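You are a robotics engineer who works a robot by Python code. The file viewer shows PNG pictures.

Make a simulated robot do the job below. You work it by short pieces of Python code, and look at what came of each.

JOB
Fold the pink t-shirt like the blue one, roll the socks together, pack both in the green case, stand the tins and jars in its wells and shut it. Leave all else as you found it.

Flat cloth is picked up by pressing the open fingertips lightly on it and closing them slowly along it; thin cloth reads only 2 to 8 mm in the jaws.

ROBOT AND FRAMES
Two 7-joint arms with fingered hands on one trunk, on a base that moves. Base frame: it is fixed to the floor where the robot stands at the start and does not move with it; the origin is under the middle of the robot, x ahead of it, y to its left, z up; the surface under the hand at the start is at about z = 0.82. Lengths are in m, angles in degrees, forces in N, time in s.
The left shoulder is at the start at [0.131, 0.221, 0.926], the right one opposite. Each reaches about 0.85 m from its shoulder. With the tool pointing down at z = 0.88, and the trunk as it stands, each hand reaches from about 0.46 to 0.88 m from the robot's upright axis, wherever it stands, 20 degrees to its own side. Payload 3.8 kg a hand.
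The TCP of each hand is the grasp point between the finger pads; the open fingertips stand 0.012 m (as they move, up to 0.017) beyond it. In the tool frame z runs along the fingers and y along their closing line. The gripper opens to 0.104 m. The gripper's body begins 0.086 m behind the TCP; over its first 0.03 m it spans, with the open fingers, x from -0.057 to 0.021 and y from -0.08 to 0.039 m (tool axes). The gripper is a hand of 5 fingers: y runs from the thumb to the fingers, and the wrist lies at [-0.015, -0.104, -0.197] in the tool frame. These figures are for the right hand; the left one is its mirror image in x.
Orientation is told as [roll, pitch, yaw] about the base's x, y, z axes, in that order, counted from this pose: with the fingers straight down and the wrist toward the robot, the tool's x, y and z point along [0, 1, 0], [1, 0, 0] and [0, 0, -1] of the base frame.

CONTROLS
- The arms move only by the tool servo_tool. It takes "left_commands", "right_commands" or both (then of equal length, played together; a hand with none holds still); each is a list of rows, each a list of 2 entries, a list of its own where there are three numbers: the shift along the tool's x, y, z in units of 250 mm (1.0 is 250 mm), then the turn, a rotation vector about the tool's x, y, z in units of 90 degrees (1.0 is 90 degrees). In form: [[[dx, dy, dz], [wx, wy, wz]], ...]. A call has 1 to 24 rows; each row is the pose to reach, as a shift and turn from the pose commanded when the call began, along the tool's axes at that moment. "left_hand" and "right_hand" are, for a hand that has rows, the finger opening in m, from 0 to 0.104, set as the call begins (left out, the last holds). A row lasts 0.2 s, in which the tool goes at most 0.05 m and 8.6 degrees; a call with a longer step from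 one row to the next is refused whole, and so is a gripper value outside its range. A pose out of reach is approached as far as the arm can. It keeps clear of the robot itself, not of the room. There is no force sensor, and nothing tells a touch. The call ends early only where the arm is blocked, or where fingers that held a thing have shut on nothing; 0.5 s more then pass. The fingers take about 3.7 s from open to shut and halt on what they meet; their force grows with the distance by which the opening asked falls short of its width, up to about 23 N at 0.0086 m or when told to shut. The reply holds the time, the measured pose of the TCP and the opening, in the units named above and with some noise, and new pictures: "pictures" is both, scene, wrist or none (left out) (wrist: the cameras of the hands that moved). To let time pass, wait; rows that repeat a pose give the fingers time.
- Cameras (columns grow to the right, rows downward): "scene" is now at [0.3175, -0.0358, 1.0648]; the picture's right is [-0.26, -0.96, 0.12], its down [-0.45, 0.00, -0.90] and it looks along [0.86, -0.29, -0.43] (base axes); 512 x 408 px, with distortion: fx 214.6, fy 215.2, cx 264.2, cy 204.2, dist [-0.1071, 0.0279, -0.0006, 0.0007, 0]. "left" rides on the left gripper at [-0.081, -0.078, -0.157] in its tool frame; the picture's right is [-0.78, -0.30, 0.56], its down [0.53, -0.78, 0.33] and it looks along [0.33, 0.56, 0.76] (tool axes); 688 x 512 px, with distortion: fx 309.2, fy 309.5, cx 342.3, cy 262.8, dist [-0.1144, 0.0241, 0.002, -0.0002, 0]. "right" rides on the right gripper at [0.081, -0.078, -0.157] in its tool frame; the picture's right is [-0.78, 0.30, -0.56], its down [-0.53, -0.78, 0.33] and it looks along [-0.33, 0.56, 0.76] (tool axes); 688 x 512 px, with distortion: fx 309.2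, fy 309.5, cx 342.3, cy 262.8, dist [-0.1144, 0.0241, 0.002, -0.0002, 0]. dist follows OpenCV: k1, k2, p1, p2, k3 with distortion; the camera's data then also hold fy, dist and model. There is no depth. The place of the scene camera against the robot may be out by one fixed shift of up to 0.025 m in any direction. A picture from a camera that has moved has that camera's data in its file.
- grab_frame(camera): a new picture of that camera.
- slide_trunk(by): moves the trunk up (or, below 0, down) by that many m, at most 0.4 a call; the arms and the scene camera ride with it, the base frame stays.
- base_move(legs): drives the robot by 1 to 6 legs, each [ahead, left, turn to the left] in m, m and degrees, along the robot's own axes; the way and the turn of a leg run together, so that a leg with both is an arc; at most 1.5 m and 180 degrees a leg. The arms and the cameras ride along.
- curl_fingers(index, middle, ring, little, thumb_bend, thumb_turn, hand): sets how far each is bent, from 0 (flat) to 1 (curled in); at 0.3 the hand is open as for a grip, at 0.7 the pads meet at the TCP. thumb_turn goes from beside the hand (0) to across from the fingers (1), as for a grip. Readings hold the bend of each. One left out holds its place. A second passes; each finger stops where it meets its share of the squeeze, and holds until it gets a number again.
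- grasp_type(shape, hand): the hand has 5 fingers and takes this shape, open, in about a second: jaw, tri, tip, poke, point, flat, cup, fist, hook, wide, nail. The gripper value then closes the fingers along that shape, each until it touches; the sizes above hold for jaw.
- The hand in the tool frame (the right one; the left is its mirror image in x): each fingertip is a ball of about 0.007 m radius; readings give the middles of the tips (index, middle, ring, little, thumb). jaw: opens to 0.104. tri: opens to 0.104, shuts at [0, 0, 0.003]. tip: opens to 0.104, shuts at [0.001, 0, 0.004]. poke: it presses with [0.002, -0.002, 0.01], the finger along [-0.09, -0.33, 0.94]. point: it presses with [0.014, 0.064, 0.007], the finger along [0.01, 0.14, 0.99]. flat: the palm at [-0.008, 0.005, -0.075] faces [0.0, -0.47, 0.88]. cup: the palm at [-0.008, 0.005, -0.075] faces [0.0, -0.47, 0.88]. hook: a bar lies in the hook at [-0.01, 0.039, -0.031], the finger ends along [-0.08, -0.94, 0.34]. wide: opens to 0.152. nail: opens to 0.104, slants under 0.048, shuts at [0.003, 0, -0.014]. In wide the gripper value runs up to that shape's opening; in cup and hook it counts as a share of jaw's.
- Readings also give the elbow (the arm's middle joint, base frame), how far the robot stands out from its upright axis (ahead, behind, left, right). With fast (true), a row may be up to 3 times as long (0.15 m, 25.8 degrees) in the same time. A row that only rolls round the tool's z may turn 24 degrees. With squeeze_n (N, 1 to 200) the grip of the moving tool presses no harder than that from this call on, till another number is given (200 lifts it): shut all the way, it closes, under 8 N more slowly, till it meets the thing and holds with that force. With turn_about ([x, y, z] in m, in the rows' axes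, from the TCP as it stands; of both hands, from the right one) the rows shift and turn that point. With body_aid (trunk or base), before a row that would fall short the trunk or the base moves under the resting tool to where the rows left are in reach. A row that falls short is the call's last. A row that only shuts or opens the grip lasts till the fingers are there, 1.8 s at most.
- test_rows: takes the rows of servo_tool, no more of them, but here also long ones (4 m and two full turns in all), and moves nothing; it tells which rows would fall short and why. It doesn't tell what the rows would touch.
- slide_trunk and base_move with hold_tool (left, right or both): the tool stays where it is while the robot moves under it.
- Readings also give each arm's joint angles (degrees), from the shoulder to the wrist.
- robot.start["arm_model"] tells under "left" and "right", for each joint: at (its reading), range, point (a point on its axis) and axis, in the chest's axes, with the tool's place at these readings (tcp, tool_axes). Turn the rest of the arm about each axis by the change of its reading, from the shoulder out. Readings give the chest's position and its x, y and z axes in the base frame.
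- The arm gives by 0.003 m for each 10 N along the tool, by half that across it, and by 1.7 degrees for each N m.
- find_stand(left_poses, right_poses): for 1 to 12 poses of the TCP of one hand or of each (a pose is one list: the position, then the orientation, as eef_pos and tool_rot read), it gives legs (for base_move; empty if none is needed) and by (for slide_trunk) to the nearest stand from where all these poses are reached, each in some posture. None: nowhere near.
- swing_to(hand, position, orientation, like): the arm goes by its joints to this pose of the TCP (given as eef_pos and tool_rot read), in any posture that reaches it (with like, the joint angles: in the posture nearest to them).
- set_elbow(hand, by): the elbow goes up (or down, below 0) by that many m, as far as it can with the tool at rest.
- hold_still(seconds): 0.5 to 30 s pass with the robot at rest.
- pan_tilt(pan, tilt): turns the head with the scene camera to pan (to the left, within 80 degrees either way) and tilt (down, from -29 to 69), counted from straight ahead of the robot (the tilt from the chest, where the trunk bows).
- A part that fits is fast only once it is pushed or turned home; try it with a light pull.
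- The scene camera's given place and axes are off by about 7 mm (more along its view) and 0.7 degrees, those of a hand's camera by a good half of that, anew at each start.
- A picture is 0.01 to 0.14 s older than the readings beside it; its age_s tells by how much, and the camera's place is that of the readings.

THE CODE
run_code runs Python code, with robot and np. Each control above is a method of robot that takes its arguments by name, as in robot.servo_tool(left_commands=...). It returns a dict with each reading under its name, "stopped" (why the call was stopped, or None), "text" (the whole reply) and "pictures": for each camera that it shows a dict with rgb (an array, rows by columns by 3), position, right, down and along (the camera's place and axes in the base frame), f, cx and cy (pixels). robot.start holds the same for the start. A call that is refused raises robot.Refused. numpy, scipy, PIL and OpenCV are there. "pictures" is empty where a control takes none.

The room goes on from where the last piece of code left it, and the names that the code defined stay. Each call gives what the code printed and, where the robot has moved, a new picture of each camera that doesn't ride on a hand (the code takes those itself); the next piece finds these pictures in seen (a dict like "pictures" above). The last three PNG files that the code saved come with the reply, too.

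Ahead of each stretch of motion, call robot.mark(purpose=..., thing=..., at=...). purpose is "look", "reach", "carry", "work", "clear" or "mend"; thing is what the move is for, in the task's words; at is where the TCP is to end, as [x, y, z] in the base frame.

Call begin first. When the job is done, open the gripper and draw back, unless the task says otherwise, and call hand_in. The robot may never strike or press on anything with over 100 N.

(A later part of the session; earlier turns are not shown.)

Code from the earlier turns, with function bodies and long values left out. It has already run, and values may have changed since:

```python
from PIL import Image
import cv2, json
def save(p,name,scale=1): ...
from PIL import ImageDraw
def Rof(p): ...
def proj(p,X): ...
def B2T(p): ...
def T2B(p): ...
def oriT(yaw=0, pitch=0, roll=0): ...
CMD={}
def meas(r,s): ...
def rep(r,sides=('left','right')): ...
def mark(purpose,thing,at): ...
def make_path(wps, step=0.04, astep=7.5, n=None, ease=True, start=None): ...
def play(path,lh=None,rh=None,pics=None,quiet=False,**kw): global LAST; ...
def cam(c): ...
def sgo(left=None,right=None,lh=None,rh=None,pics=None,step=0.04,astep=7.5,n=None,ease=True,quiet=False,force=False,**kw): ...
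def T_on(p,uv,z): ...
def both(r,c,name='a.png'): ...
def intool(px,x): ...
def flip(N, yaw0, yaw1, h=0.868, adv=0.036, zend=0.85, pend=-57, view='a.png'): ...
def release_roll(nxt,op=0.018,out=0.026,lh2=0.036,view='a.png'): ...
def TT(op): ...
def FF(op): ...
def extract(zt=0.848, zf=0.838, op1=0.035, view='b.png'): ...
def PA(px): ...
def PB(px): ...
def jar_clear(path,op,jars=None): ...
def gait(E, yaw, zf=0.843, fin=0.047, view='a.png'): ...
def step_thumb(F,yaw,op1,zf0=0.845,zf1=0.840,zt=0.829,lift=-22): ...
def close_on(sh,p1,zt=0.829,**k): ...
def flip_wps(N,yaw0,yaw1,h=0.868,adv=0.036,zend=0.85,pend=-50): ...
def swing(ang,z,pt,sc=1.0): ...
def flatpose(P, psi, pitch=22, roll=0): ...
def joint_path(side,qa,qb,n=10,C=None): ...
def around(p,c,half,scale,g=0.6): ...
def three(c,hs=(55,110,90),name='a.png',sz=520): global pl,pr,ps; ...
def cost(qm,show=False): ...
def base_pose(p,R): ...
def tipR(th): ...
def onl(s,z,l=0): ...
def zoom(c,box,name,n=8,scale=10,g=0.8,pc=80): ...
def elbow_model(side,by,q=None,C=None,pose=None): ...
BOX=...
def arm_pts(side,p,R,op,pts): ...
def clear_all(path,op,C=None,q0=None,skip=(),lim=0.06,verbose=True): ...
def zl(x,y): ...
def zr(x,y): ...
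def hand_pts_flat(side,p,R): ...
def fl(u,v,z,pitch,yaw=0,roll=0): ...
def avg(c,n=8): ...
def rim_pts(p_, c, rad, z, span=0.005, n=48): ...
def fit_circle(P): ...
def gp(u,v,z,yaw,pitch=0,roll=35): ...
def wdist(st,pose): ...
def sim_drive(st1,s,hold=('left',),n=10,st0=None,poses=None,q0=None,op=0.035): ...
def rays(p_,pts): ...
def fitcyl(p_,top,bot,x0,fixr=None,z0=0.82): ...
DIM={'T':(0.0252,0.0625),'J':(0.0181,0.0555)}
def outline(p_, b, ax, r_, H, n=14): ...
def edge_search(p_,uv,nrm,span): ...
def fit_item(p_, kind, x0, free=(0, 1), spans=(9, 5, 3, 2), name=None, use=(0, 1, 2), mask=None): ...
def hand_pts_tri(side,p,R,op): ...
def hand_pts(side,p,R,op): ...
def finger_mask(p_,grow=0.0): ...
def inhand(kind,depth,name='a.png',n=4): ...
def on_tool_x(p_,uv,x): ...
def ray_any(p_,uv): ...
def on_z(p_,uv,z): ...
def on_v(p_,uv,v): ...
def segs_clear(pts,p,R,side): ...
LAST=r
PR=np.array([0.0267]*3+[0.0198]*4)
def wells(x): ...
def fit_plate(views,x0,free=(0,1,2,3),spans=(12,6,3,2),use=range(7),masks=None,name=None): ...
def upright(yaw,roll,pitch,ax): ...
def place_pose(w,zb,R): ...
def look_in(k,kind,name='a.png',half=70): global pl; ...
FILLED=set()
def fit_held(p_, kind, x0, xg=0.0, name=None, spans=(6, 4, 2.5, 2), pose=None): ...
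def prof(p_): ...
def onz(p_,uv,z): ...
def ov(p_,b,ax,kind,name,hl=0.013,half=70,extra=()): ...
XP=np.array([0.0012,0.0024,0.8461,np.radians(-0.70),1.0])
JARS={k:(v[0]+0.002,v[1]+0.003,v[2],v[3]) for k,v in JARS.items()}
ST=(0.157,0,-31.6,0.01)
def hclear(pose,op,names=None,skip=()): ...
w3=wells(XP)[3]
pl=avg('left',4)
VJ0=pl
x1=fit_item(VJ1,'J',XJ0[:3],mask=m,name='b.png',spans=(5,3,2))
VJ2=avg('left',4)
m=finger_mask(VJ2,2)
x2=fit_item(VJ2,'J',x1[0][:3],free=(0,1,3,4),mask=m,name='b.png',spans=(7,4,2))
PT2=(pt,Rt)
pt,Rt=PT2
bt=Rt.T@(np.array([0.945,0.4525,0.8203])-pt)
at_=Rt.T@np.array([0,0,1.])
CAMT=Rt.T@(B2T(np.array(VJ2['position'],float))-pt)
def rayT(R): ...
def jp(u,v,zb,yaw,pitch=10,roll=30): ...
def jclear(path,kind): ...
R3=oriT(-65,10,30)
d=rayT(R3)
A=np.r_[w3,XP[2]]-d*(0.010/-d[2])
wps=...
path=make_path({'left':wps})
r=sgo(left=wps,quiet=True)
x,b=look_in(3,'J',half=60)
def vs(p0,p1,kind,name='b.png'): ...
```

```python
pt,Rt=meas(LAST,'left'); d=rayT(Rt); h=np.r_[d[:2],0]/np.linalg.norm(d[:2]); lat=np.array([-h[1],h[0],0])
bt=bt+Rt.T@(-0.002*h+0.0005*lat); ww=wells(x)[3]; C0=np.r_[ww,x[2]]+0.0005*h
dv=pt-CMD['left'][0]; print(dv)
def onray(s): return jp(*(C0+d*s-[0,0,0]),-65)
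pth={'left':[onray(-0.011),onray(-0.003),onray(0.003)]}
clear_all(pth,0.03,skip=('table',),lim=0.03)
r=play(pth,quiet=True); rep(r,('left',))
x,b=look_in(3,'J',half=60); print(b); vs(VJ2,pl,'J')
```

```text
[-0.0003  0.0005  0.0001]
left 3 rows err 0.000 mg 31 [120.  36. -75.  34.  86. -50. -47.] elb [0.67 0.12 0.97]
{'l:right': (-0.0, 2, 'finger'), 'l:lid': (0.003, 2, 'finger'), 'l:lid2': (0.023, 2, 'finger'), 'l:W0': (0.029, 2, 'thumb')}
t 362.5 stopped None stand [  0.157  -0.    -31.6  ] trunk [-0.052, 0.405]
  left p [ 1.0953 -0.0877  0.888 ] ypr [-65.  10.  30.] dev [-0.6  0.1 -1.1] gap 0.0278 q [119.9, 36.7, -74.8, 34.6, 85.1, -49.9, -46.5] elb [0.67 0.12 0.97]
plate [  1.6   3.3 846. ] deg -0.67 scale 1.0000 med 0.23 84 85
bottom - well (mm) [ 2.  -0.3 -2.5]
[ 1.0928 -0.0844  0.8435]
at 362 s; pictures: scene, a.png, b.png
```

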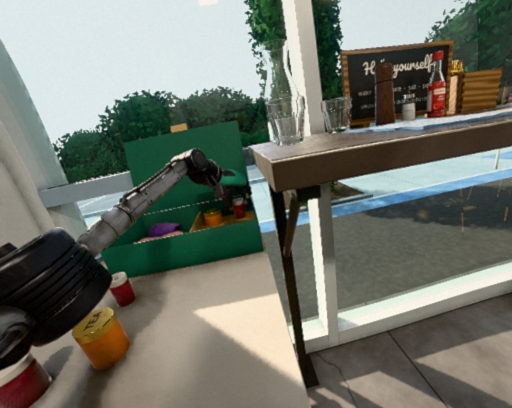

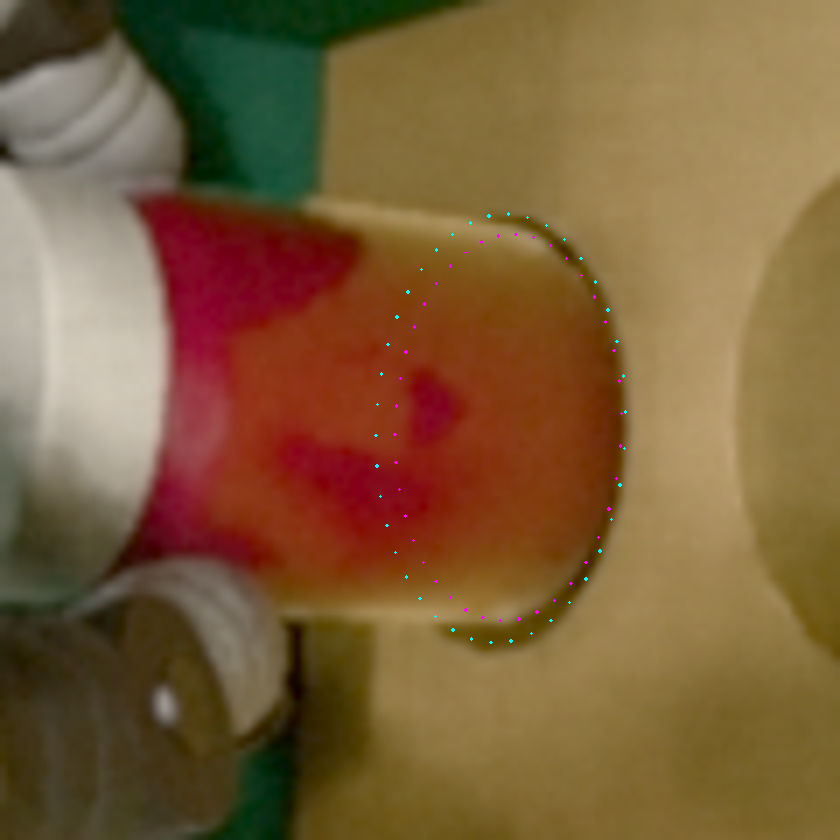

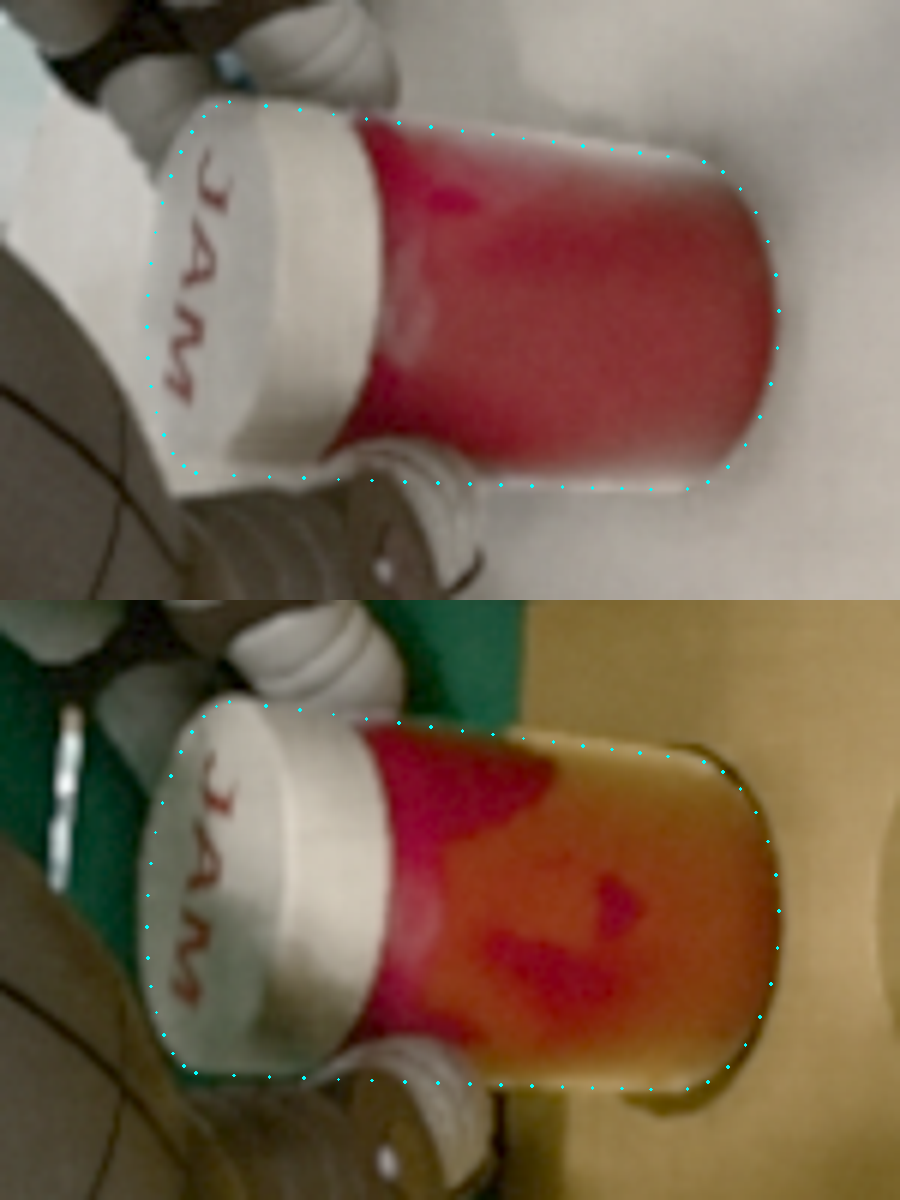

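```python
pth={'left':[jp(ww[0]+0.0008,ww[1]+0.0008,z_,-65) for z_ in (0.840,0.834,0.8305)]}
clear_all(pth,0.03,skip=('table',),lim=0.03)
r=play(pth,quiet=True); rep(r,('left',))
x,b=look_in(3,'J',half=60); print(b); save(pl,'b.png'); print(LAST['left_fingertips'])
```

```text
left 3 rows err 0.000 mg 34 [118.  39. -75.  38.  85. -49. -45.] elb [0.67 0.13 0.96]
{'l:W0': (0.026, 2, 'thumb'), 'l:right': (-0.005, 2, 'finger'), 'l:lid': (0.005, 2, 'finger'), 'l:lid2': (0.026, 0, 'finger'), 'l:TEA1': (0.027, 2, 'arm')}
t 363.3 stopped None stand [  0.157  -0.    -31.6  ] trunk [-0.052, 0.405]
  left p [ 1.0941 -0.085   0.8766] ypr [-65.   10.3  29.9] dev [0.3 1.6 1.6] gap 0.0278 q [118.2, 38.6, -74.7, 37.8, 84.6, -48.6, -45.1] elb [0.67 0.13 0.96]
plate [  1.4   3.1 845.2] deg -0.59 scale 1.0000 med 0.25 90 94
bottom - well (mm) [  0.9   2.2 -13.1]
[ 1.0916 -0.082   0.8321]
[[-0.0074, 0.0209, 0.0041], [0.0091, 0.0216, 0.0036], [0.025, -0.0031, -0.066], [0.0373, -0.0061, -0.0713], [-0.0008, -0.0238, 0.0029]]
at 363 s; pictures: scene, a.png, b.png
```

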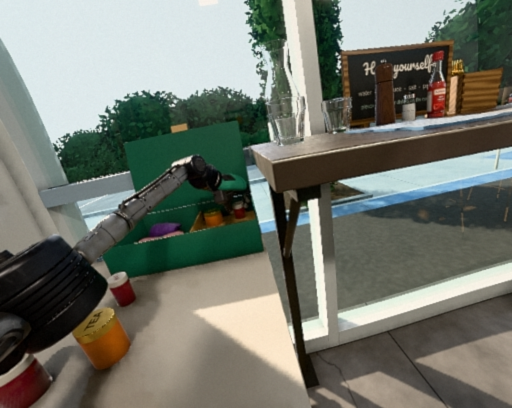

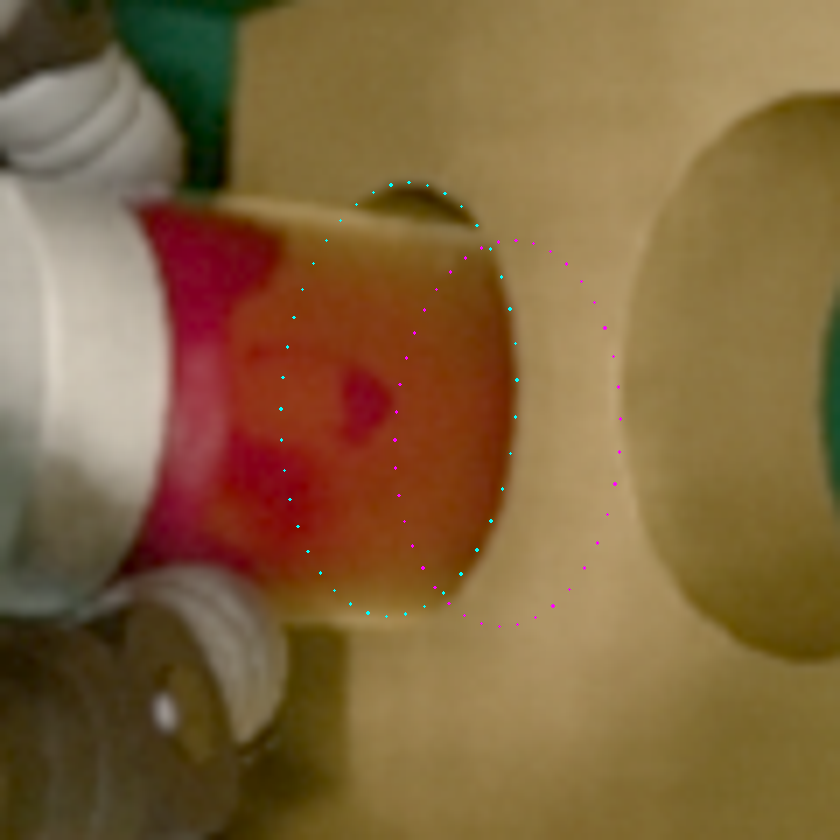

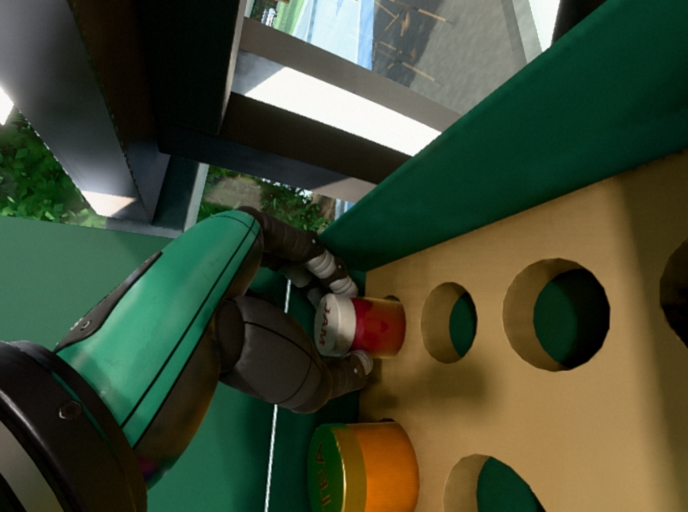

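```python
p,R=CMD['left']; y_=R[:,1]; up=np.array([0,0,1.])
mark('clear','jam jar',p-0.006*y_+0.036*up)
r=play({'left':[(p-0.001*y_+0.001*up,R),(p-0.003*y_+0.001*up,R),(p-0.005*y_+0.001*up,R),(p-0.0055*y_+0.004*up,R),(p-0.0055*y_+0.016*up,R),(p-0.008*y_+0.038*up,R)]},lh=0.042,quiet=True); rep(r,('left',))
pl=avg('left',4); save(pl,'a.png')
FILLED.add(3); JARS['W3']=(*ww,0.0188,0.88)
print(fit_plate([pl],XP,spans=(6,3,2),use=[1,2,4,5,6],masks=[finger_mask(pl,8)]))
```

```text
t 365.0 stopped None stand [  0.157  -0.    -31.6  ] trunk [-0.052, 0.405]
  left p [ 1.09   -0.079   0.9113] ypr [-65.   10.1  30. ] dev [-0.5  0.5 -0.3] gap 0.0422 q [121.5, 38.2, -73.5, 36.6, 83.7, -52.6, -45.7] elb [0.66 0.13 0.98]
plate [  1.9   3.3 845.9] deg -0.65 scale 1.0000 med 0.24 94 94
[ 0.0019  0.0033  0.8459 -0.0114  1.    ]
at 365 s; pictures: scene, a.png
```

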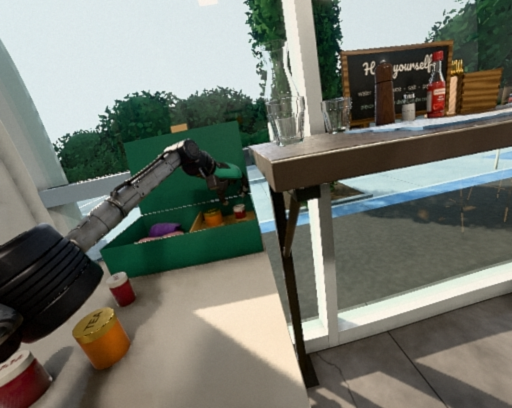

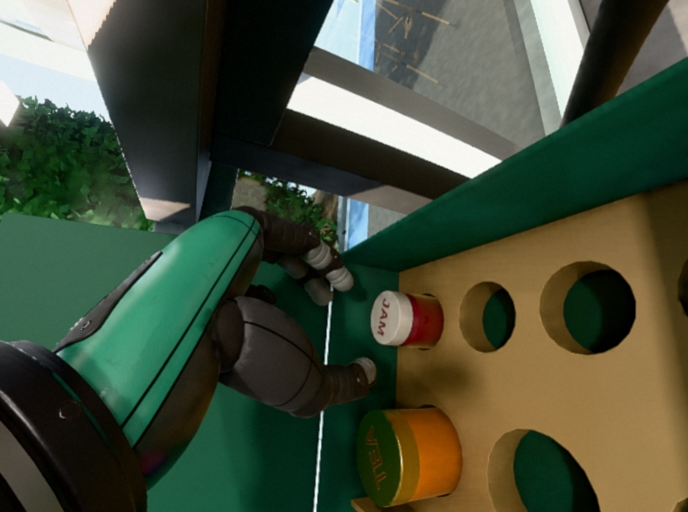

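```python
XP=np.array([0.0016,0.0032,0.846,-0.0114,1.0]); WL=wells(XP)
J0=dict(JARS)
def search(k,kind,pitches,rolls,yaws,filled,op,zg,top=8):
    global JARS
    sv=dict(JARS)
    for i in filled: JARS['W%d'%i]=(*WL[i],0.0255 if i<3 else 0.0188,0.887 if i<3 else 0.88)
    res=[]
    for yaw in yaws:
        for pitch in pitches:
            for roll in rolls:
                P=gp(WL[k][0]+0.003,WL[k][1],zg,yaw,pitch,roll); d,kk,D=hclear(P,op,skip=('TEA1','JAM1','JAM2'))
                c=P[0]+P[1]@CAMT
                # nearest plate point seen over the front wall
                e=np.array([WL[k][0]-PR[k],WL[k][1],0.846]); t=(0.906-e[0])/(c[0]-e[0]); zc=e[2]+t*(c[2]-e[2]) if 0<t<1 else 9
                res.append((round(float(d),4),yaw,pitch,roll,round(float(wdist(ST,P)),3),'see %.3f'%(zc-0.902),D))
    JARS=sv
    res=[t for t in res if t[4]<0.6]; res.sort(key=lambda t:-t[0])
    for t in res[:top]: print(k,t)
search(4,'J',(6,10),(10,15,20,25,30),range(-80,-10,10),[0,3],0.036,0.872)
search(1,'T',(0,5),(10,15,20,25,30),range(-80,-10,10),[0,3,4],0.056,0.872)
search(5,'J',(6,10),(0,5,10,15,20,25),range(-80,-10,10),[0,1,3,4],0.036,0.872)
search(2,'T',(0,5),(-5,0,5,10,15,20),range(-100,-10,10),[0,1,3,4,5],0.056,0.872)
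search(6,'J',(0,6,10),(-10,-5,0,5,10,15,20),range(-100,-10,10),[0,1,2,3,4,5],0.036,0.872,top=14)
```

```text
4 (0.0045, -60, 10, 10, 0.594, 'see 0.086', {'W3': 0.008, 'right': 0.004})
4 (0.0036, -50, 10, 10, 0.58, 'see 0.082', {'W3': 0.004, 'right': 0.006})
4 (0.0035, -50, 10, 15, 0.569, 'see 0.065', {'W3': 0.004, 'right': 0.004})
4 (0.0034, -70, 10, 15, 0.596, 'see 0.074', {'right': 0.003})
4 (0.0031, -80, 10, 20, 0.599, 'see 0.065', {'right': 0.003})
4 (0.0031, -60, 10, 15, 0.581, 'see 0.067', {'W3': 0.008, 'right': 0.003})
4 (0.003, -50, 6, 10, 0.592, 'see 0.095', {'W3': 0.004, 'right': 0.003})
4 (0.0015, -80, 10, 25, 0.583, 'see 0.046', {'right': 0.002})
1 (0.0038, -40, 0, 25, 0.537, 'see 0.036', {'W0': 0.006, 'div': 0.004})
1 (0.0038, -40, 0, 30, 0.529, 'see 0.024', {'W0': 0.006, 'div': 0.004})
1 (0.0038, -40, 5, 25, 0.521, 'see 0.026', {'W0': 0.006, 'div': 0.004})
1 (0.0038, -40, 5, 30, 0.513, 'see 0.015', {'W0': 0.006, 'div': 0.004})
1 (0.0037, -40, 0, 20, 0.546, 'see 0.050', {'W0': 0.006, 'div': 0.004})
1 (0.0036, -40, 0, 15, 0.556, 'see 0.065', {'W0': 0.005, 'div': 0.004})
1 (0.0034, -40, 5, 20, 0.53, 'see 0.038', {'W0': 0.006, 'div': 0.003})
1 (0.0032, -40, 0, 10, 0.565, 'see 0.083', {'W0': 0.005, 'div': 0.003})
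5 (0.0077, -70, 10, 0, 0.59, 'see 0.056', {'right': 0.008})
5 (0.0076, -60, 10, 0, 0.569, 'see 0.044', {'W4': 0.008, 'right': 0.008})
5 (0.0073, -80, 10, 5, 0.597, 'see 0.051', {'right': 0.007})
5 (0.0073, -60, 10, 5, 0.556, 'see 0.030', {'W4': 0.008, 'right': 0.007})
5 (0.0069, -70, 10, 5, 0.575, 'see 0.038', {'right': 0.007})
5 (0.0068, -80, 10, 10, 0.58, 'see 0.033', {'right': 0.007})
5 (0.0068, -60, 6, 0, 0.579, 'see 0.054', {'W4': 0.008, 'right': 0.007})
5 (0.0062, -60, 10, 10, 0.542, 'see 0.019', {'W4': 0.008, 'right': 0.006})
2 (-0.0015, -40, 0, -5, 0.525, 'see -0.031', {'W1': 0.002, 'front': -0.001, 'div': -0.0})
2 (-0.0032, -40, 0, 0, 0.515, 'see -0.034', {'W1': 0.003, 'front': -0.003, 'div': 0.0})
2 (-0.0034, -50, 0, 10, 0.504, 'see -0.040', {'W1': 0.011, 'front': -0.002, 'div': -0.003})
2 (-0.0034, -40, 5, -5, 0.509, 'see -0.035', {'W1': 0.003, 'front': -0.003, 'div': -0.001})
2 (-0.0036, -50, 0, 5, 0.516, 'see -0.038', {'W1': 0.01, 'front': -0.0, 'div': -0.004})
2 (-0.0039, -50, 0, 0, 0.529, 'see -0.035', {'W1': 0.009, 'front': 0.002, 'div': -0.004})
2 (-0.004, -50, 0, 15, 0.492, 'see -0.042', {'W1': 0.011, 'front': -0.004, 'div': -0.003})
2 (-0.0041, -50, 0, -5, 0.54, 'see -0.030', {'W1': 0.008, 'front': 0.004, 'div': -0.004})
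6 (0.0106, -90, 10, 0, 0.584, 'see -0.040', {'W2': 0.011, 'front': 0.011, 'right': 0.011})
6 (0.0104, -80, 10, -10, 0.593, 'see -0.035', {'W2': 0.01, 'right': 0.011})
6 (0.0101, -80, 10, -5, 0.577, 'see -0.040', {'W2': 0.011, 'right': 0.01})
6 (0.0096, -80, 10, 0, 0.561, 'see -0.044', {'front': 0.01, 'right': 0.01})
6 (0.0095, -70, 10, -10, 0.568, 'see -0.040', {'W5': 0.011, 'front': 0.01, 'right': 0.011})
6 (0.0094, -90, 10, 5, 0.567, 'see -0.044', {'W2': 0.011, 'front': 0.009, 'right': 0.011})
6 (0.0092, -70, 6, -10, 0.575, 'see -0.039', {'W5': 0.011, 'front': 0.011, 'right': 0.009})
6 (0.0086, -80, 6, -10, 0.598, 'see -0.033', {'right': 0.009})
6 (0.0083, -90, 6, 0, 0.588, 'see -0.040', {'front': 0.011, 'right': 0.008})
6 (0.0082, -80, 6, -5, 0.582, 'see -0.039', {'right': 0.008})
6 (0.008, -70, 6, -5, 0.561, 'see -0.042', {'front': 0.008, 'right': 0.008})
6 (0.0078, -90, 6, 5, 0.571, 'see -0.043', {'front': 0.009, 'right': 0.008})
6 (0.0076, -80, 6, 0, 0.567, 'see -0.043', {'front': 0.011, 'right': 0.008})
6 (0.0075, -90, 10, 10, 0.55, 'see -0.046', {'W2': 0.012, 'front': 0.007, 'right': 0.01})
at 365 s; pictures: none, as the robot has not moved
```

```python
xf=fit_item(VJ0,'J',(0.937,0.358,0.82)); print(xf)
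JARS['JAM3']=(xf[0][0],xf[0][1],0.0188,0.876)
def to_cam(p_,b): return Rof(p_)@(T2B(np.array(b,float))-np.array(p_['position']))
def from_cam(p_,c): return B2T(np.array(p_['position'])+Rof(p_).T@c)
def preplan(name,via,yaw,pitch,roll,zg,op,h=0.032):
    j=JARS[name]; G=gp(j[0],j[1],zg,yaw,pitch,roll); PG=(G[0]+[0,0,h],G[1]); wps=list(via)+[PG]
    clear_all(make_path({'left':wps+[G]}),op,skip=('table',),lim=0.03); print('wdist',[round(float(wdist(ST,w_)),3) for w_ in wps+[G]]); return wps,G
def prelook(name,kind):
    global V0,X0
    j=JARS[name]; V0=avg('left',4); xf=fit_item(V0,kind,(j[0],j[1],0.82),mask=finger_mask(V0,2),spans=(7,4,2,2),name='b.png'); print(xf); save(V0,'a.png'); X0=xf[0][:3].copy()
wps,G=preplan('JAM3',[gp(1.065,-0.04,0.945,-60,10,28),gp(1.0,0.15,0.95,-45,10,20),gp(0.95,0.31,0.935,-33,10,15)],-30,10,15,0.864,0.056)
```

```text
(array([0.9374, 0.3613, 0.82  , 0.    , 0.    ]), 0.5, 47, 59)
left 15 rows err 0.000 mg 39 [125. 104. -80.  79.  91. -61. -30.] elb [0.49 0.4  0.94]
{'l:W0': (0.026, 0, 'thumb'), 'l:right': (0.025, 0, 'finger'), 'l:lid': (0.011, 0, 'finger'), 'l:JAM3': (0.009, 13, 'thumb')}
wdist [0.58, 0.526, 0.522, 0.52, 0.513]
at 365 s; pictures: none, as the robot has not moved
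```

```python
mark('reach','jam jar',G[0])
r=sgo(left=wps,lh=0.056,quiet=True); rep(r,('left',)); prelook('JAM3','J')
```

```text
t 368.3 stopped None stand [  0.157  -0.    -31.6  ] trunk [-0.052, 0.405]
  left p [0.9364 0.3606 0.8987] ypr [-30.   10.1  14.8] dev [ 0.  -0.2 -0.6] gap 0.054 q [128.1, 101.7, -76.6, 76.6, 89.0, -66.9, -29.7] elb [0.5  0.39 0.94]
(array([0.9392, 0.3619, 0.82  , 0.    , 0.    ]), 0.25, 52, 60)
at 368 s; pictures: scene, b.png, a.png
```

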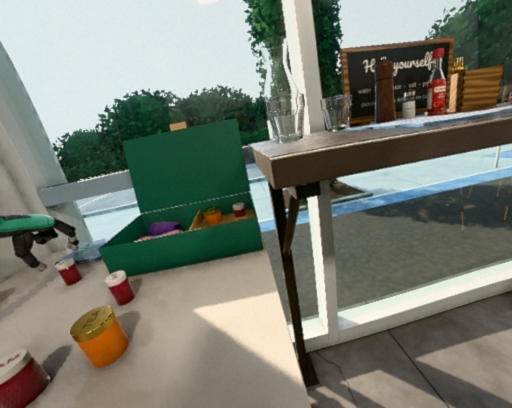

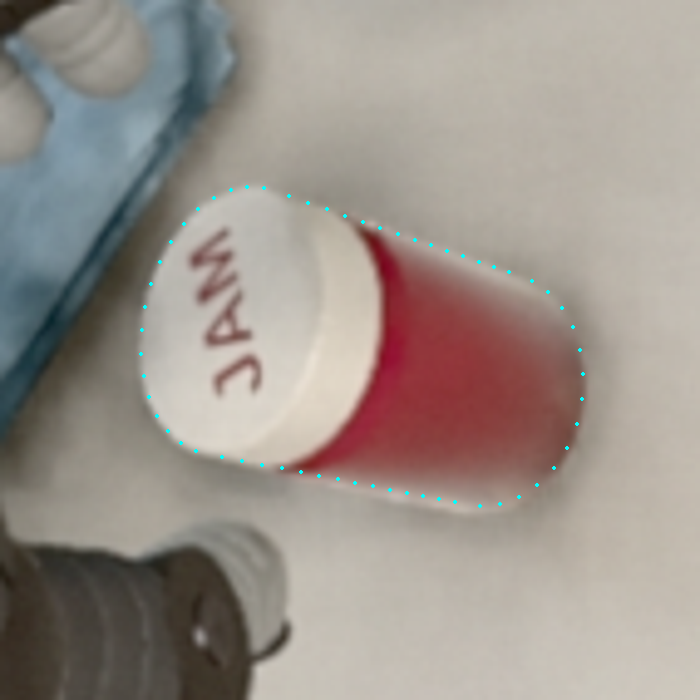

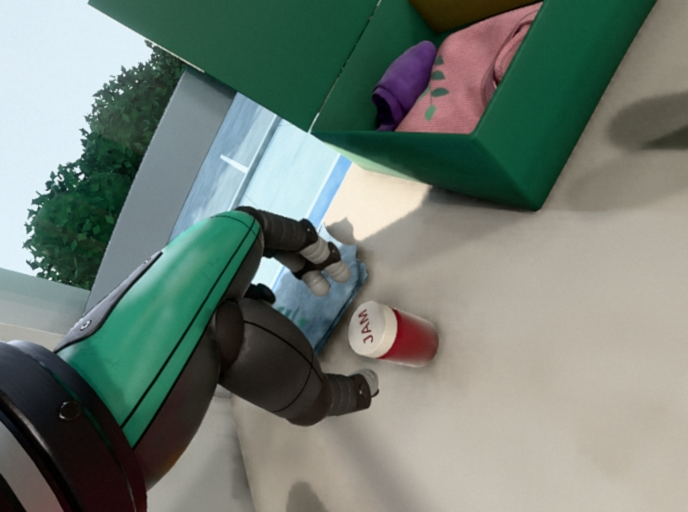

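```python
def grab(name,kind,yaw,pitch,roll,zg,dy=0.002):
    global V2,bt,at_,bc,ac,CAMT,PICK
    G=gp(X0[0],X0[1],zg,yaw,pitch,roll); G=(G[0]+dy*G[1][:,1],G[1])
    sgo(left=[G],n=3,quiet=True)
    r=play({'left':[CMD['left']]},lh=0.0,quiet=True,squeeze_n=12); rep(r,('left',))
    V2=avg('left',6); m=finger_mask(V2,2); pt,Rt=meas(LAST,'left')
    x1=fit_item(V2,kind,X0,free=(0,1),mask=m,spans=(7,4,2),name='b.png'); x2=fit_item(V2,kind,x1[0][:3],free=(0,1,3,4),mask=m,spans=(3,2,2)); x3=fit_item(V2,kind,x1[0][:3],free=(0,1,2),mask=m,spans=(3,2,2))
    print(x1,'\n',x2,np.degrees(x2[0][3:]).round(1),'\n',x3)
    b=x1[0][:3]; bt=Rt.T@(b-pt); at_=Rt.T@np.array([0,0,1.]); bc=to_cam(V2,b); ac=Rof(V2)@np.array([0,0,1.]); CAMT=Rt.T@(B2T(np.array(V2['position'],float))-pt)
    print('bt',bt,LAST['left_fingertips']); JARS.pop(name); PICK=b
grab('JAM3','J',-30,10,15,0.864)
```

```text
t 371.1 stopped None stand [  0.157  -0.    -31.6  ] trunk [-0.052, 0.405]
  left p [0.9392 0.3606 0.8669] ypr [-30.   10.   14.8] dev [-0.8  0.2 -0.8] gap 0.0307 q [125.9, 103.7, -80.5, 78.2, 91.3, -61.3, -30.0] elb [0.49 0.39 0.93]
Traceback (most recent call last):
  File "code212", line 11, in <module>
    grab('JAM3','J',-30,10,15,0.864)
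    ~~~~^^^^^^^^^^^^^^^^^^^^^^^^^^^^
  File "code212", line 6, in grab
    V2=avg('left',6); m=finger_mask(V2,2); pt,Rt=meas(LAST,'left')
  File "code154", line 3, in avg
    p_=cam(c); p_=dict(p_); p_['rgb']=np.mean([cam(c)['rgb'].astype(float) for i in range(n)],axis=0).astype(np.uint8); return p_
  File "code17", line 4, in cam
    def cam(c): return fix(grab(c),c)
                           ~~~~^^^
TypeError: grab() missing 5 required positional arguments: 'kind', 'yaw', 'pitch', 'roll', and 'zg'
at 371 s; pictures: scene
```

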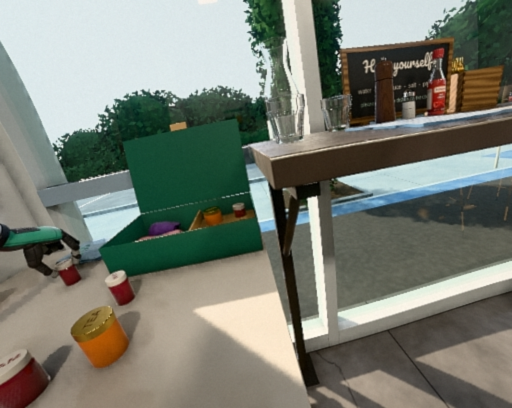

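```python
def grab(c):
    r=robot.grab_frame(camera=c)
    return r['pictures'][c] if 'pictures' in r else r
def held_meas(name,kind):
    global V2,bt,at_,bc,ac,CAMT,PICK
    V2=avg('left',6); m=finger_mask(V2,2); pt,Rt=meas(LAST,'left')
    x1=fit_item(V2,kind,X0,free=(0,1),mask=m,spans=(7,4,2),name='b.png'); x2=fit_item(V2,kind,x1[0][:3],free=(0,1,3,4),mask=m,spans=(3,2,2)); x3=fit_item(V2,kind,x1[0][:3],free=(0,1,2),mask=m,spans=(3,2,2))
    print(x1,'\n',x2,np.degrees(x2[0][3:]).round(1),'\n',x3)
    b=x1[0][:3]; bt=Rt.T@(b-pt); at_=Rt.T@np.array([0,0,1.]); bc=to_cam(V2,b); ac=Rof(V2)@np.array([0,0,1.]); CAMT=Rt.T@(B2T(np.array(V2['position'],float))-pt)
    print('bt',bt,'camt',CAMT,LAST['left_fingertips']); JARS.pop(name,None); PICK=b
def take_item(name,kind,yaw,pitch,roll,zg,dy=0.002):
    G=gp(X0[0],X0[1],zg,yaw,pitch,roll); G=(G[0]+dy*G[1][:,1],G[1])
    sgo(left=[G],n=3,quiet=True)
    r=play({'left':[CMD['left']]},lh=0.0,quiet=True,squeeze_n=12); rep(r,('left',)); held_meas(name,kind)
held_meas('JAM3','J')
print([np.round(cam('left')['position'],4) for i in range(4)])
```

```text
(array([0.9378, 0.3628, 0.82  , 0.    , 0.    ]), 0.4, 38, 48) 
 (array([ 0.9381,  0.3624,  0.82  , -0.0035,  0.017 ]), 0.25, 41, 47) [-0.2  1. ] 
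 (array([0.9359, 0.3624, 0.8213, 0.    , 0.    ]), 0.26, 39, 48)
bt [-0.0105 -0.0105  0.0446] camt [-0.0816 -0.0763 -0.157 ] [[-0.0081, 0.021, 0.0043], [0.0099, 0.0209, 0.0046], [0.0255, -0.0069, -0.0611], [0.0361, -0.007, -0.067], [-0.0004, -0.0236, 0.0031]]
[array([ 0.8519, -0.0062,  0.9826]), array([ 0.8519, -0.0062,  0.9826]), array([ 0.8519, -0.0062,  0.9826]), array([ 0.8519, -0.0062,  0.9826])]
at 371 s; pictures: b.png
```

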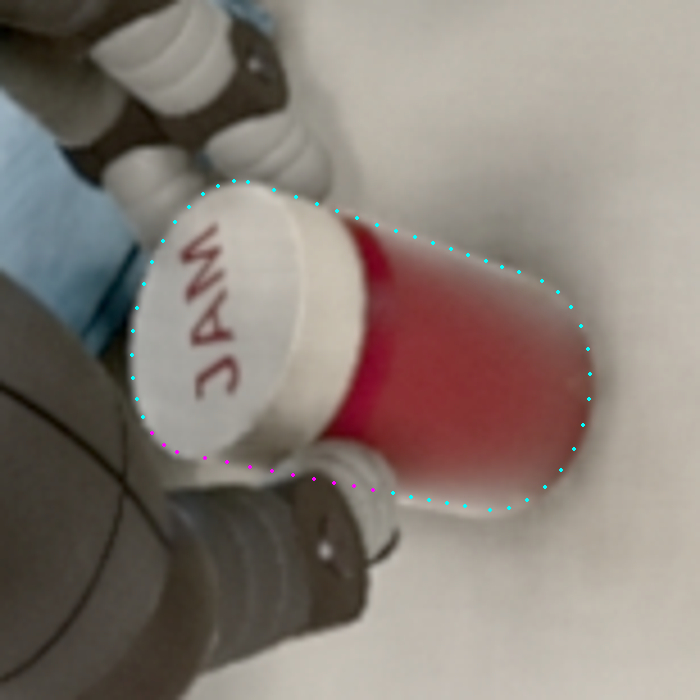

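```python
def hl_(R):
    d=rayT(R); h=np.r_[d[:2],0]/np.linalg.norm(d[:2]); return d,h,np.array([-h[1],h[0],0])
def nudge(dh,dl):
    global bt,bc
    pt,Rt=meas(LAST,'left'); d,h,lat=hl_(Rt); e=dh*h+dl*lat; bt=bt+Rt.T@e; bc=bc+Rof(cam('left'))@T2B(e)
def look2(k,kind,half=60,name='a.png'):
    global pl,xw,bw,ww
    pl=avg('left',5); b=from_cam(pl,bc); ax=B2T(Rof(pl).T@ac); r_,H=DIM[kind]
    P,N,K,_=outline(pl,b,ax,r_+0.003,H); hull=cv2.convexHull(proj(pl,T2B(P)).astype(np.float32)); fm=finger_mask(pl,8); c_=B2T(np.array(pl['position'],float))
    def m(uv):
        ok=np.array([cv2.pointPolygonTest(hull,(float(x),float(y)),False)<0 for x,y in uv])&fm(uv)
        e0,e1=proj(pl,T2B(np.array([[0.907,-0.11,0.903],[0.907,0.02,0.903]]))) if c_[0]<0.9 else (None,None)
        if e0 is not None:
            L=proj(pl,T2B(np.array([[0.9075,v_,0.903] for v_ in np.linspace(-0.13,0.05,30)]))); L=L[(L[:,0]>-500)&np.isfinite(L[:,0])]
            if len(L)>2:
                ref=proj(pl,T2B(np.array([1.08,-0.04,0.846])))
                for i,q in enumerate(uv):
                    j=min(int(np.argmin(np.linalg.norm(L-q,axis=1))),len(L)-2); t=L[j+1]-L[j]; cr=lambda w_:t[0]*(w_[1]-L[j,1])-t[1]*(w_[0]-L[j,0])
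                    if cr(q)*cr(ref)<0: ok[i]=False
        return ok
    use=[i for i in range(7) if i not in FILLED]
    xw=fit_plate([pl],XP,free=(0,1,2,3) if len(use)>=4 else (0,1),spans=(6,3,2),use=use,masks=[m]); ww=wells(xw)[k]; bw=b
    pt,Rt=meas(LAST,'left'); d,h,lat=hl_(Rt); e=b-np.r_[ww,xw[2]]; e0=e-d*e[2]/d[2]
    print('bottom - well (mm)',(e*1000).round(1),'on ray at plate: far %.1f left %.1f'%(e0@h*1000,e0@lat*1000),'dev',((pt-CMD['left'][0])*1000).round(1))
    c=proj(pl,T2B(b+ax*0.018)); x0,y0=int(c[0]-half),int(c[1]-half); kk=900/(2*half)
    im=Image.fromarray((255*(pl['rgb']/255.)**0.6).astype(np.uint8)).crop((x0,y0,x0+2*half,y0+2*half)).resize((900,900),Image.BICUBIC); dr=ImageDraw.Draw(im)
    A=np.linspace(0,2*np.pi,40,endpoint=False); N=np.stack([np.cos(A),np.sin(A),0*A],1)
    for Q,col in [(np.r_[ww,xw[2]]+PR[k]*N,(0,255,255)),(outline(pl,b,ax,r_,H)[0],(0,0,255))]:
        for q_ in proj(pl,T2B(Q)): a_,b_=(q_[0]-x0+.5)*kk,(q_[1]-y0+.5)*kk; dr.ellipse([a_-1.4,b_-1.4,a_+1.4,b_+1.4],fill=col)
    im.save(name)
nudge(-0.0006,0.0004)
ORI=(-60,10,15); d,h,lat=hl_(oriT(*ORI)); print(d)
A=np.r_[WL[4],XP[2]]+0.002*h-d*(0.008/-d[2])
wps=[jp(PICK[0],PICK[1],0.86,-30,10,15),jp(0.95,0.30,0.915,-34,10,15),jp(0.985,0.15,0.925,-44,10,15),jp(1.01,-0.03,0.91,-56,10,15),jp(1.022,-0.078,0.875,*ORI),jp(*A,*ORI)]
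path=make_path({'left':wps}); o,_=clear_all(path,0.03,skip=('table',),lim=0.03); jclear(path,'J'); print([round(float(wdist(ST,w_)),3) for w_ in wps])
```

```text
[ 0.6802 -0.0974 -0.7265]
left 15 rows err 0.000 mg 39 [121.  46. -73.  51.  87. -61. -29.] elb [0.66 0.17 0.97]
{'l:right': (0.009, 14, 'finger'), 'l:W3': (0.025, 14, 'finger')}
item {'left': (0.019, 4), 'W3': (0.022, 14), 'right': (0.026, 14)}
[0.525, 0.529, 0.534, 0.562, 0.575, 0.58]
at 371 s; pictures: none, as the robot has not moved
```

```python
mark('carry','jam jar',jp(*WL[4],0.826,*ORI)[0])
r=sgo(left=wps,quiet=True); rep(r,('left',)); look2(4,'J')
```

```text
t 374.6 stopped None stand [  0.157  -0.    -31.6  ] trunk [-0.052, 0.405]
  left p [ 1.0332 -0.0842  0.901 ] ypr [-60.   10.1  15.1] dev [0.5 0.6 0.1] gap 0.0296 q [121.4, 46.5, -75.2, 51.5, 88.6, -59.9, -29.1] elb [0.66 0.17 0.97]
plate [  1.5   3.7 847.5] deg -0.62 scale 1.0000 med 0.26 96 97
bottom - well (mm) [-5.6  0.9  6.5] on ray at plate: far 0.5 left 0.1 dev [0.5 0.6 0.1]
at 375 s; pictures: scene, a.png
```

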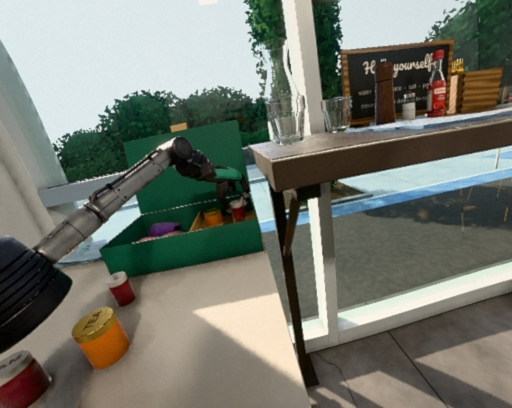

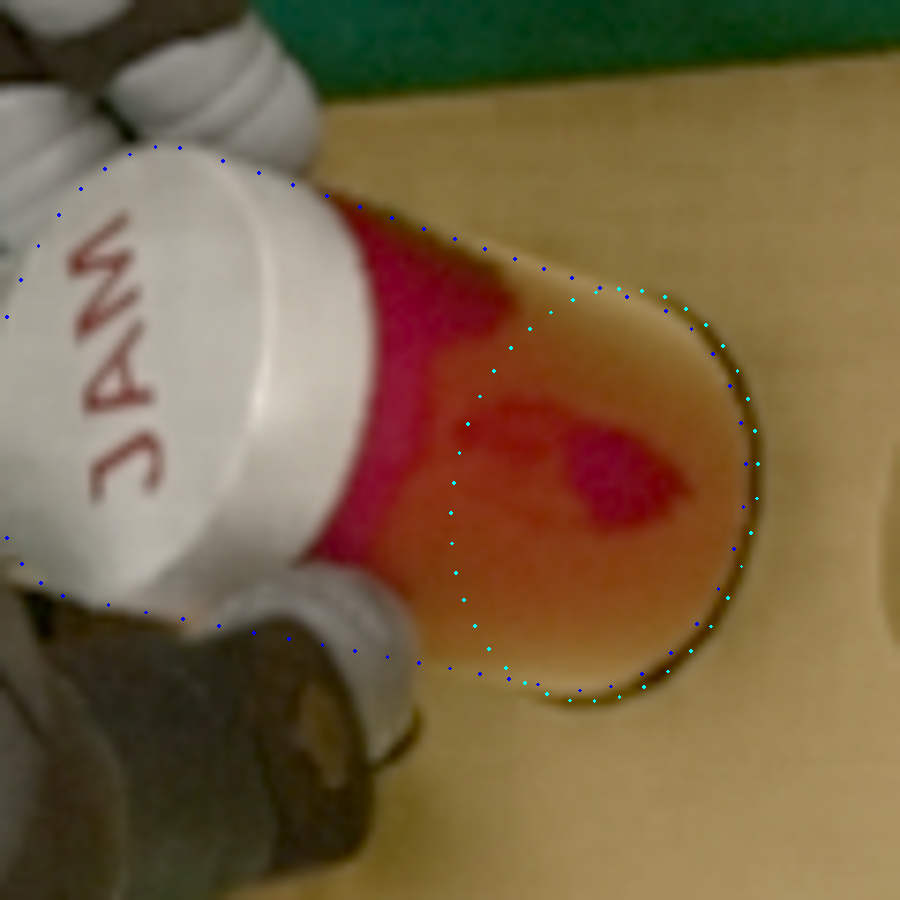

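```python
def insert(kind,k,extra=0.002,depth=0.020,far=0.0004,left=0.0):
    pt,Rt=meas(LAST,'left'); p,R=CMD['left']; d,h,lat=hl_(Rt); C0=np.r_[ww,xw[2]]+far*h+left*lat
    base=(pt+p)/2-bw; up=np.array([0,0,1.])
    pth={'left':[(base+C0-0.004*d,R),(base+C0+extra*d,R),(base+C0+extra*d*0.7-0.005*up,R)]}
    r=play(pth,quiet=True); rep(r,('left',)); dv=meas(r,'left')[0]-CMD['left'][0]
    if r['stopped'] or dv[2]>0.0016: print('contact'); return False
    pth={'left':[(base+C0+0.0005*h-z_*up,R) for z_ in ((depth+0.006)/2+0.002,depth)]}
    clear_all(pth,0.03 if kind=='J' else 0.045,skip=('table',),lim=0.015)
    r=play(pth,quiet=True); rep(r,('left',)); return True
ok=insert('J',4); look2(4,'J')
```

```text
t 375.6 stopped None stand [  0.157  -0.    -31.6  ] trunk [-0.052, 0.405]
  left p [ 1.0397 -0.085   0.888 ] ypr [-60.   10.1  15.1] dev [-0.1  0.6 -0.4] gap 0.03 q [120.0, 45.6, -74.8, 49.5, 88.9, -58.7, -30.6] elb [0.66 0.17 0.97]
left 2 rows err 0.000 mg 48 [119.  46. -75.  51.  89. -57. -30.] elb [0.66 0.17 0.96]
{'l:W3': (0.009, 0, 'finger'), 'l:right': (0.002, 1, 'finger')}
t 376.3 stopped None stand [  0.157  -0.    -31.6  ] trunk [-0.052, 0.405]
  left p [ 1.0396 -0.085   0.8741] ypr [-60.   10.1  15.1] dev [ 0.3  0.5 -0.4] gap 0.03 q [118.3, 46.5, -74.7, 51.0, 88.6, -57.3, -30.1] elb [0.66 0.17 0.96]
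plate [  1.2   2.4 846.9] deg -0.67 scale 1.0000 med 0.24 85 87
bottom - well (mm) [  1.4   1.1 -19.7] on ray at plate: far -17.5 left 1.3 dev [ 0.3  0.5 -0.4]
at 376 s; pictures: scene, a.png
```

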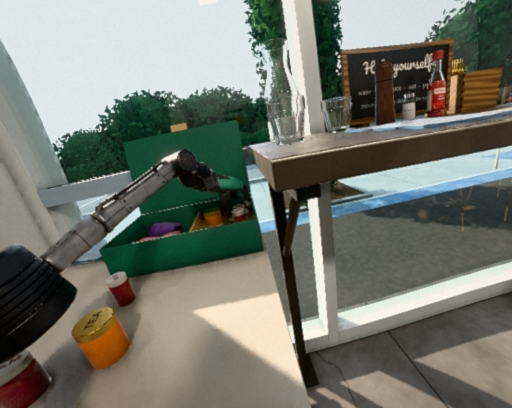

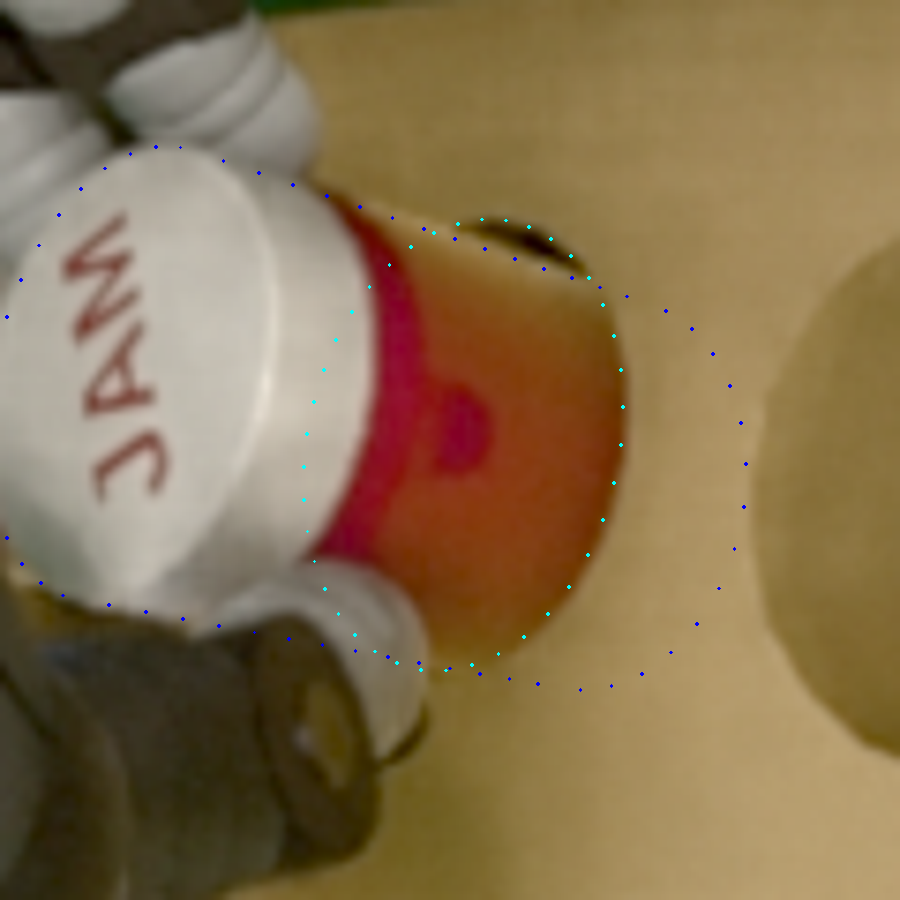

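```python
def release(thing,op,back=0.005,rise=0.036):
    p,R=CMD['left']; y_=R[:,1]; up=np.array([0,0,1.])
    mark('clear',thing,p-back*y_+rise*up)
    r=play({'left':[(p-0.2*back*y_,R),(p-0.6*back*y_,R),(p-back*y_+0.001*up,R),(p-back*y_+0.006*up,R),(p-back*y_+0.02*up,R),(p-back*y_+rise*up,R)]},lh=op,quiet=True); rep(r,('left',))
    if r['stopped']: raise RuntimeError(r['stopped'])
FILLED.add(4); JARS['W4']=(*ww,0.0188,0.88)
for yaw in (-30,-15,0):
    wps,G=preplan('TEA2',[gp(1.02,-0.02,0.945,-55,8,16),gp(0.97,0.2,0.955,-40,4,20),gp(0.905,0.48,0.945,yaw-4,2,20)],yaw,2,20,0.869,0.072)
```

```text
left 20 rows err 0.000 mg 27 [136. 100. -74.  48.  83. -77. -61.] elb [0.51 0.39 0.94]
{'l:W3': (0.016, 0, 'finger'), 'l:W4': (0.015, 0, 'finger'), 'l:right': (-0.0, 0, 'finger'), 'l:TEA2': (0.011, 19, 'thumb')}
wdist [0.567, 0.52, 0.584, 0.595, 0.588]
left 20 rows err 0.000 mg 31 [135. 104. -77.  59.  75. -73. -40.] elb [0.49 0.39 0.93]
{'l:W3': (0.016, 0, 'finger'), 'l:W4': (0.015, 0, 'finger'), 'l:right': (-0.0, 0, 'finger'), 'l:TEA2': (0.011, 19, 'thumb')}
wdist [0.567, 0.52, 0.564, 0.574, 0.567]
left 20 rows err 0.000 mg 30 [134. 104. -79.  65.  64. -72. -19.] elb [0.49 0.39 0.93]
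{'l:W3': (0.016, 0, 'finger'), 'l:W4': (0.015, 0, 'finger'), 'l:right': (-0.0, 0, 'finger'), 'l:TEA2': (0.011, 19, 'thumb')}
wdist [0.567, 0.52, 0.552, 0.561, 0.553]
at 376 s; pictures: none, as the robot has not moved
```

```python
release('jam jar',0.043)
pa=cam('left')
wps,G=preplan('TEA2',[gp(1.02,-0.02,0.945,-55,8,16),gp(0.97,0.2,0.955,-38,4,20),gp(0.905,0.48,0.945,-19,2,20)],-15,2,20,0.869,0.072)
mark('reach','tea tin',G[0])
r=sgo(left=wps,lh=0.072,quiet=True); rep(r,('left',)); prelook('TEA2','T'); save(pa,'c.png')
```

```text
t 378.8 stopped None stand [  0.157  -0.    -31.6  ] trunk [-0.052, 0.405]
  left p [ 1.0372 -0.0807  0.9095] ypr [-60.   10.1  15.1] dev [ 0.4  0.6 -0.1] gap 0.0429 q [121.7, 45.1, -73.2, 48.5, 87.9, -61.5, -30.9] elb [0.66 0.17 0.98]
left 19 rows err 0.000 mg 31 [135. 104. -77.  59.  75. -72. -40.] elb [0.49 0.39 0.93]
{'l:right': (0.022, 0, 'finger'), 'l:TEA2': (0.011, 18, 'thumb')}
wdist [0.567, 0.518, 0.564, 0.574, 0.567]
t 382.8 stopped None stand [  0.157  -0.    -31.6  ] trunk [-0.052, 0.405]
  left p [0.8882 0.5411 0.9036] ypr [-15.3   2.   19.9] dev [ 0.1  0.6 -0.7] gap 0.0718 q [137.8, 99.7, -71.8, 55.0, 69.7, -78.1, -42.2] elb [0.51 0.39 0.94]
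(array([0.8891, 0.5419, 0.82  , 0.    , 0.    ]), 0.26, 51, 60)
at 383 s; pictures: scene, b.png, a.png, c.png
```

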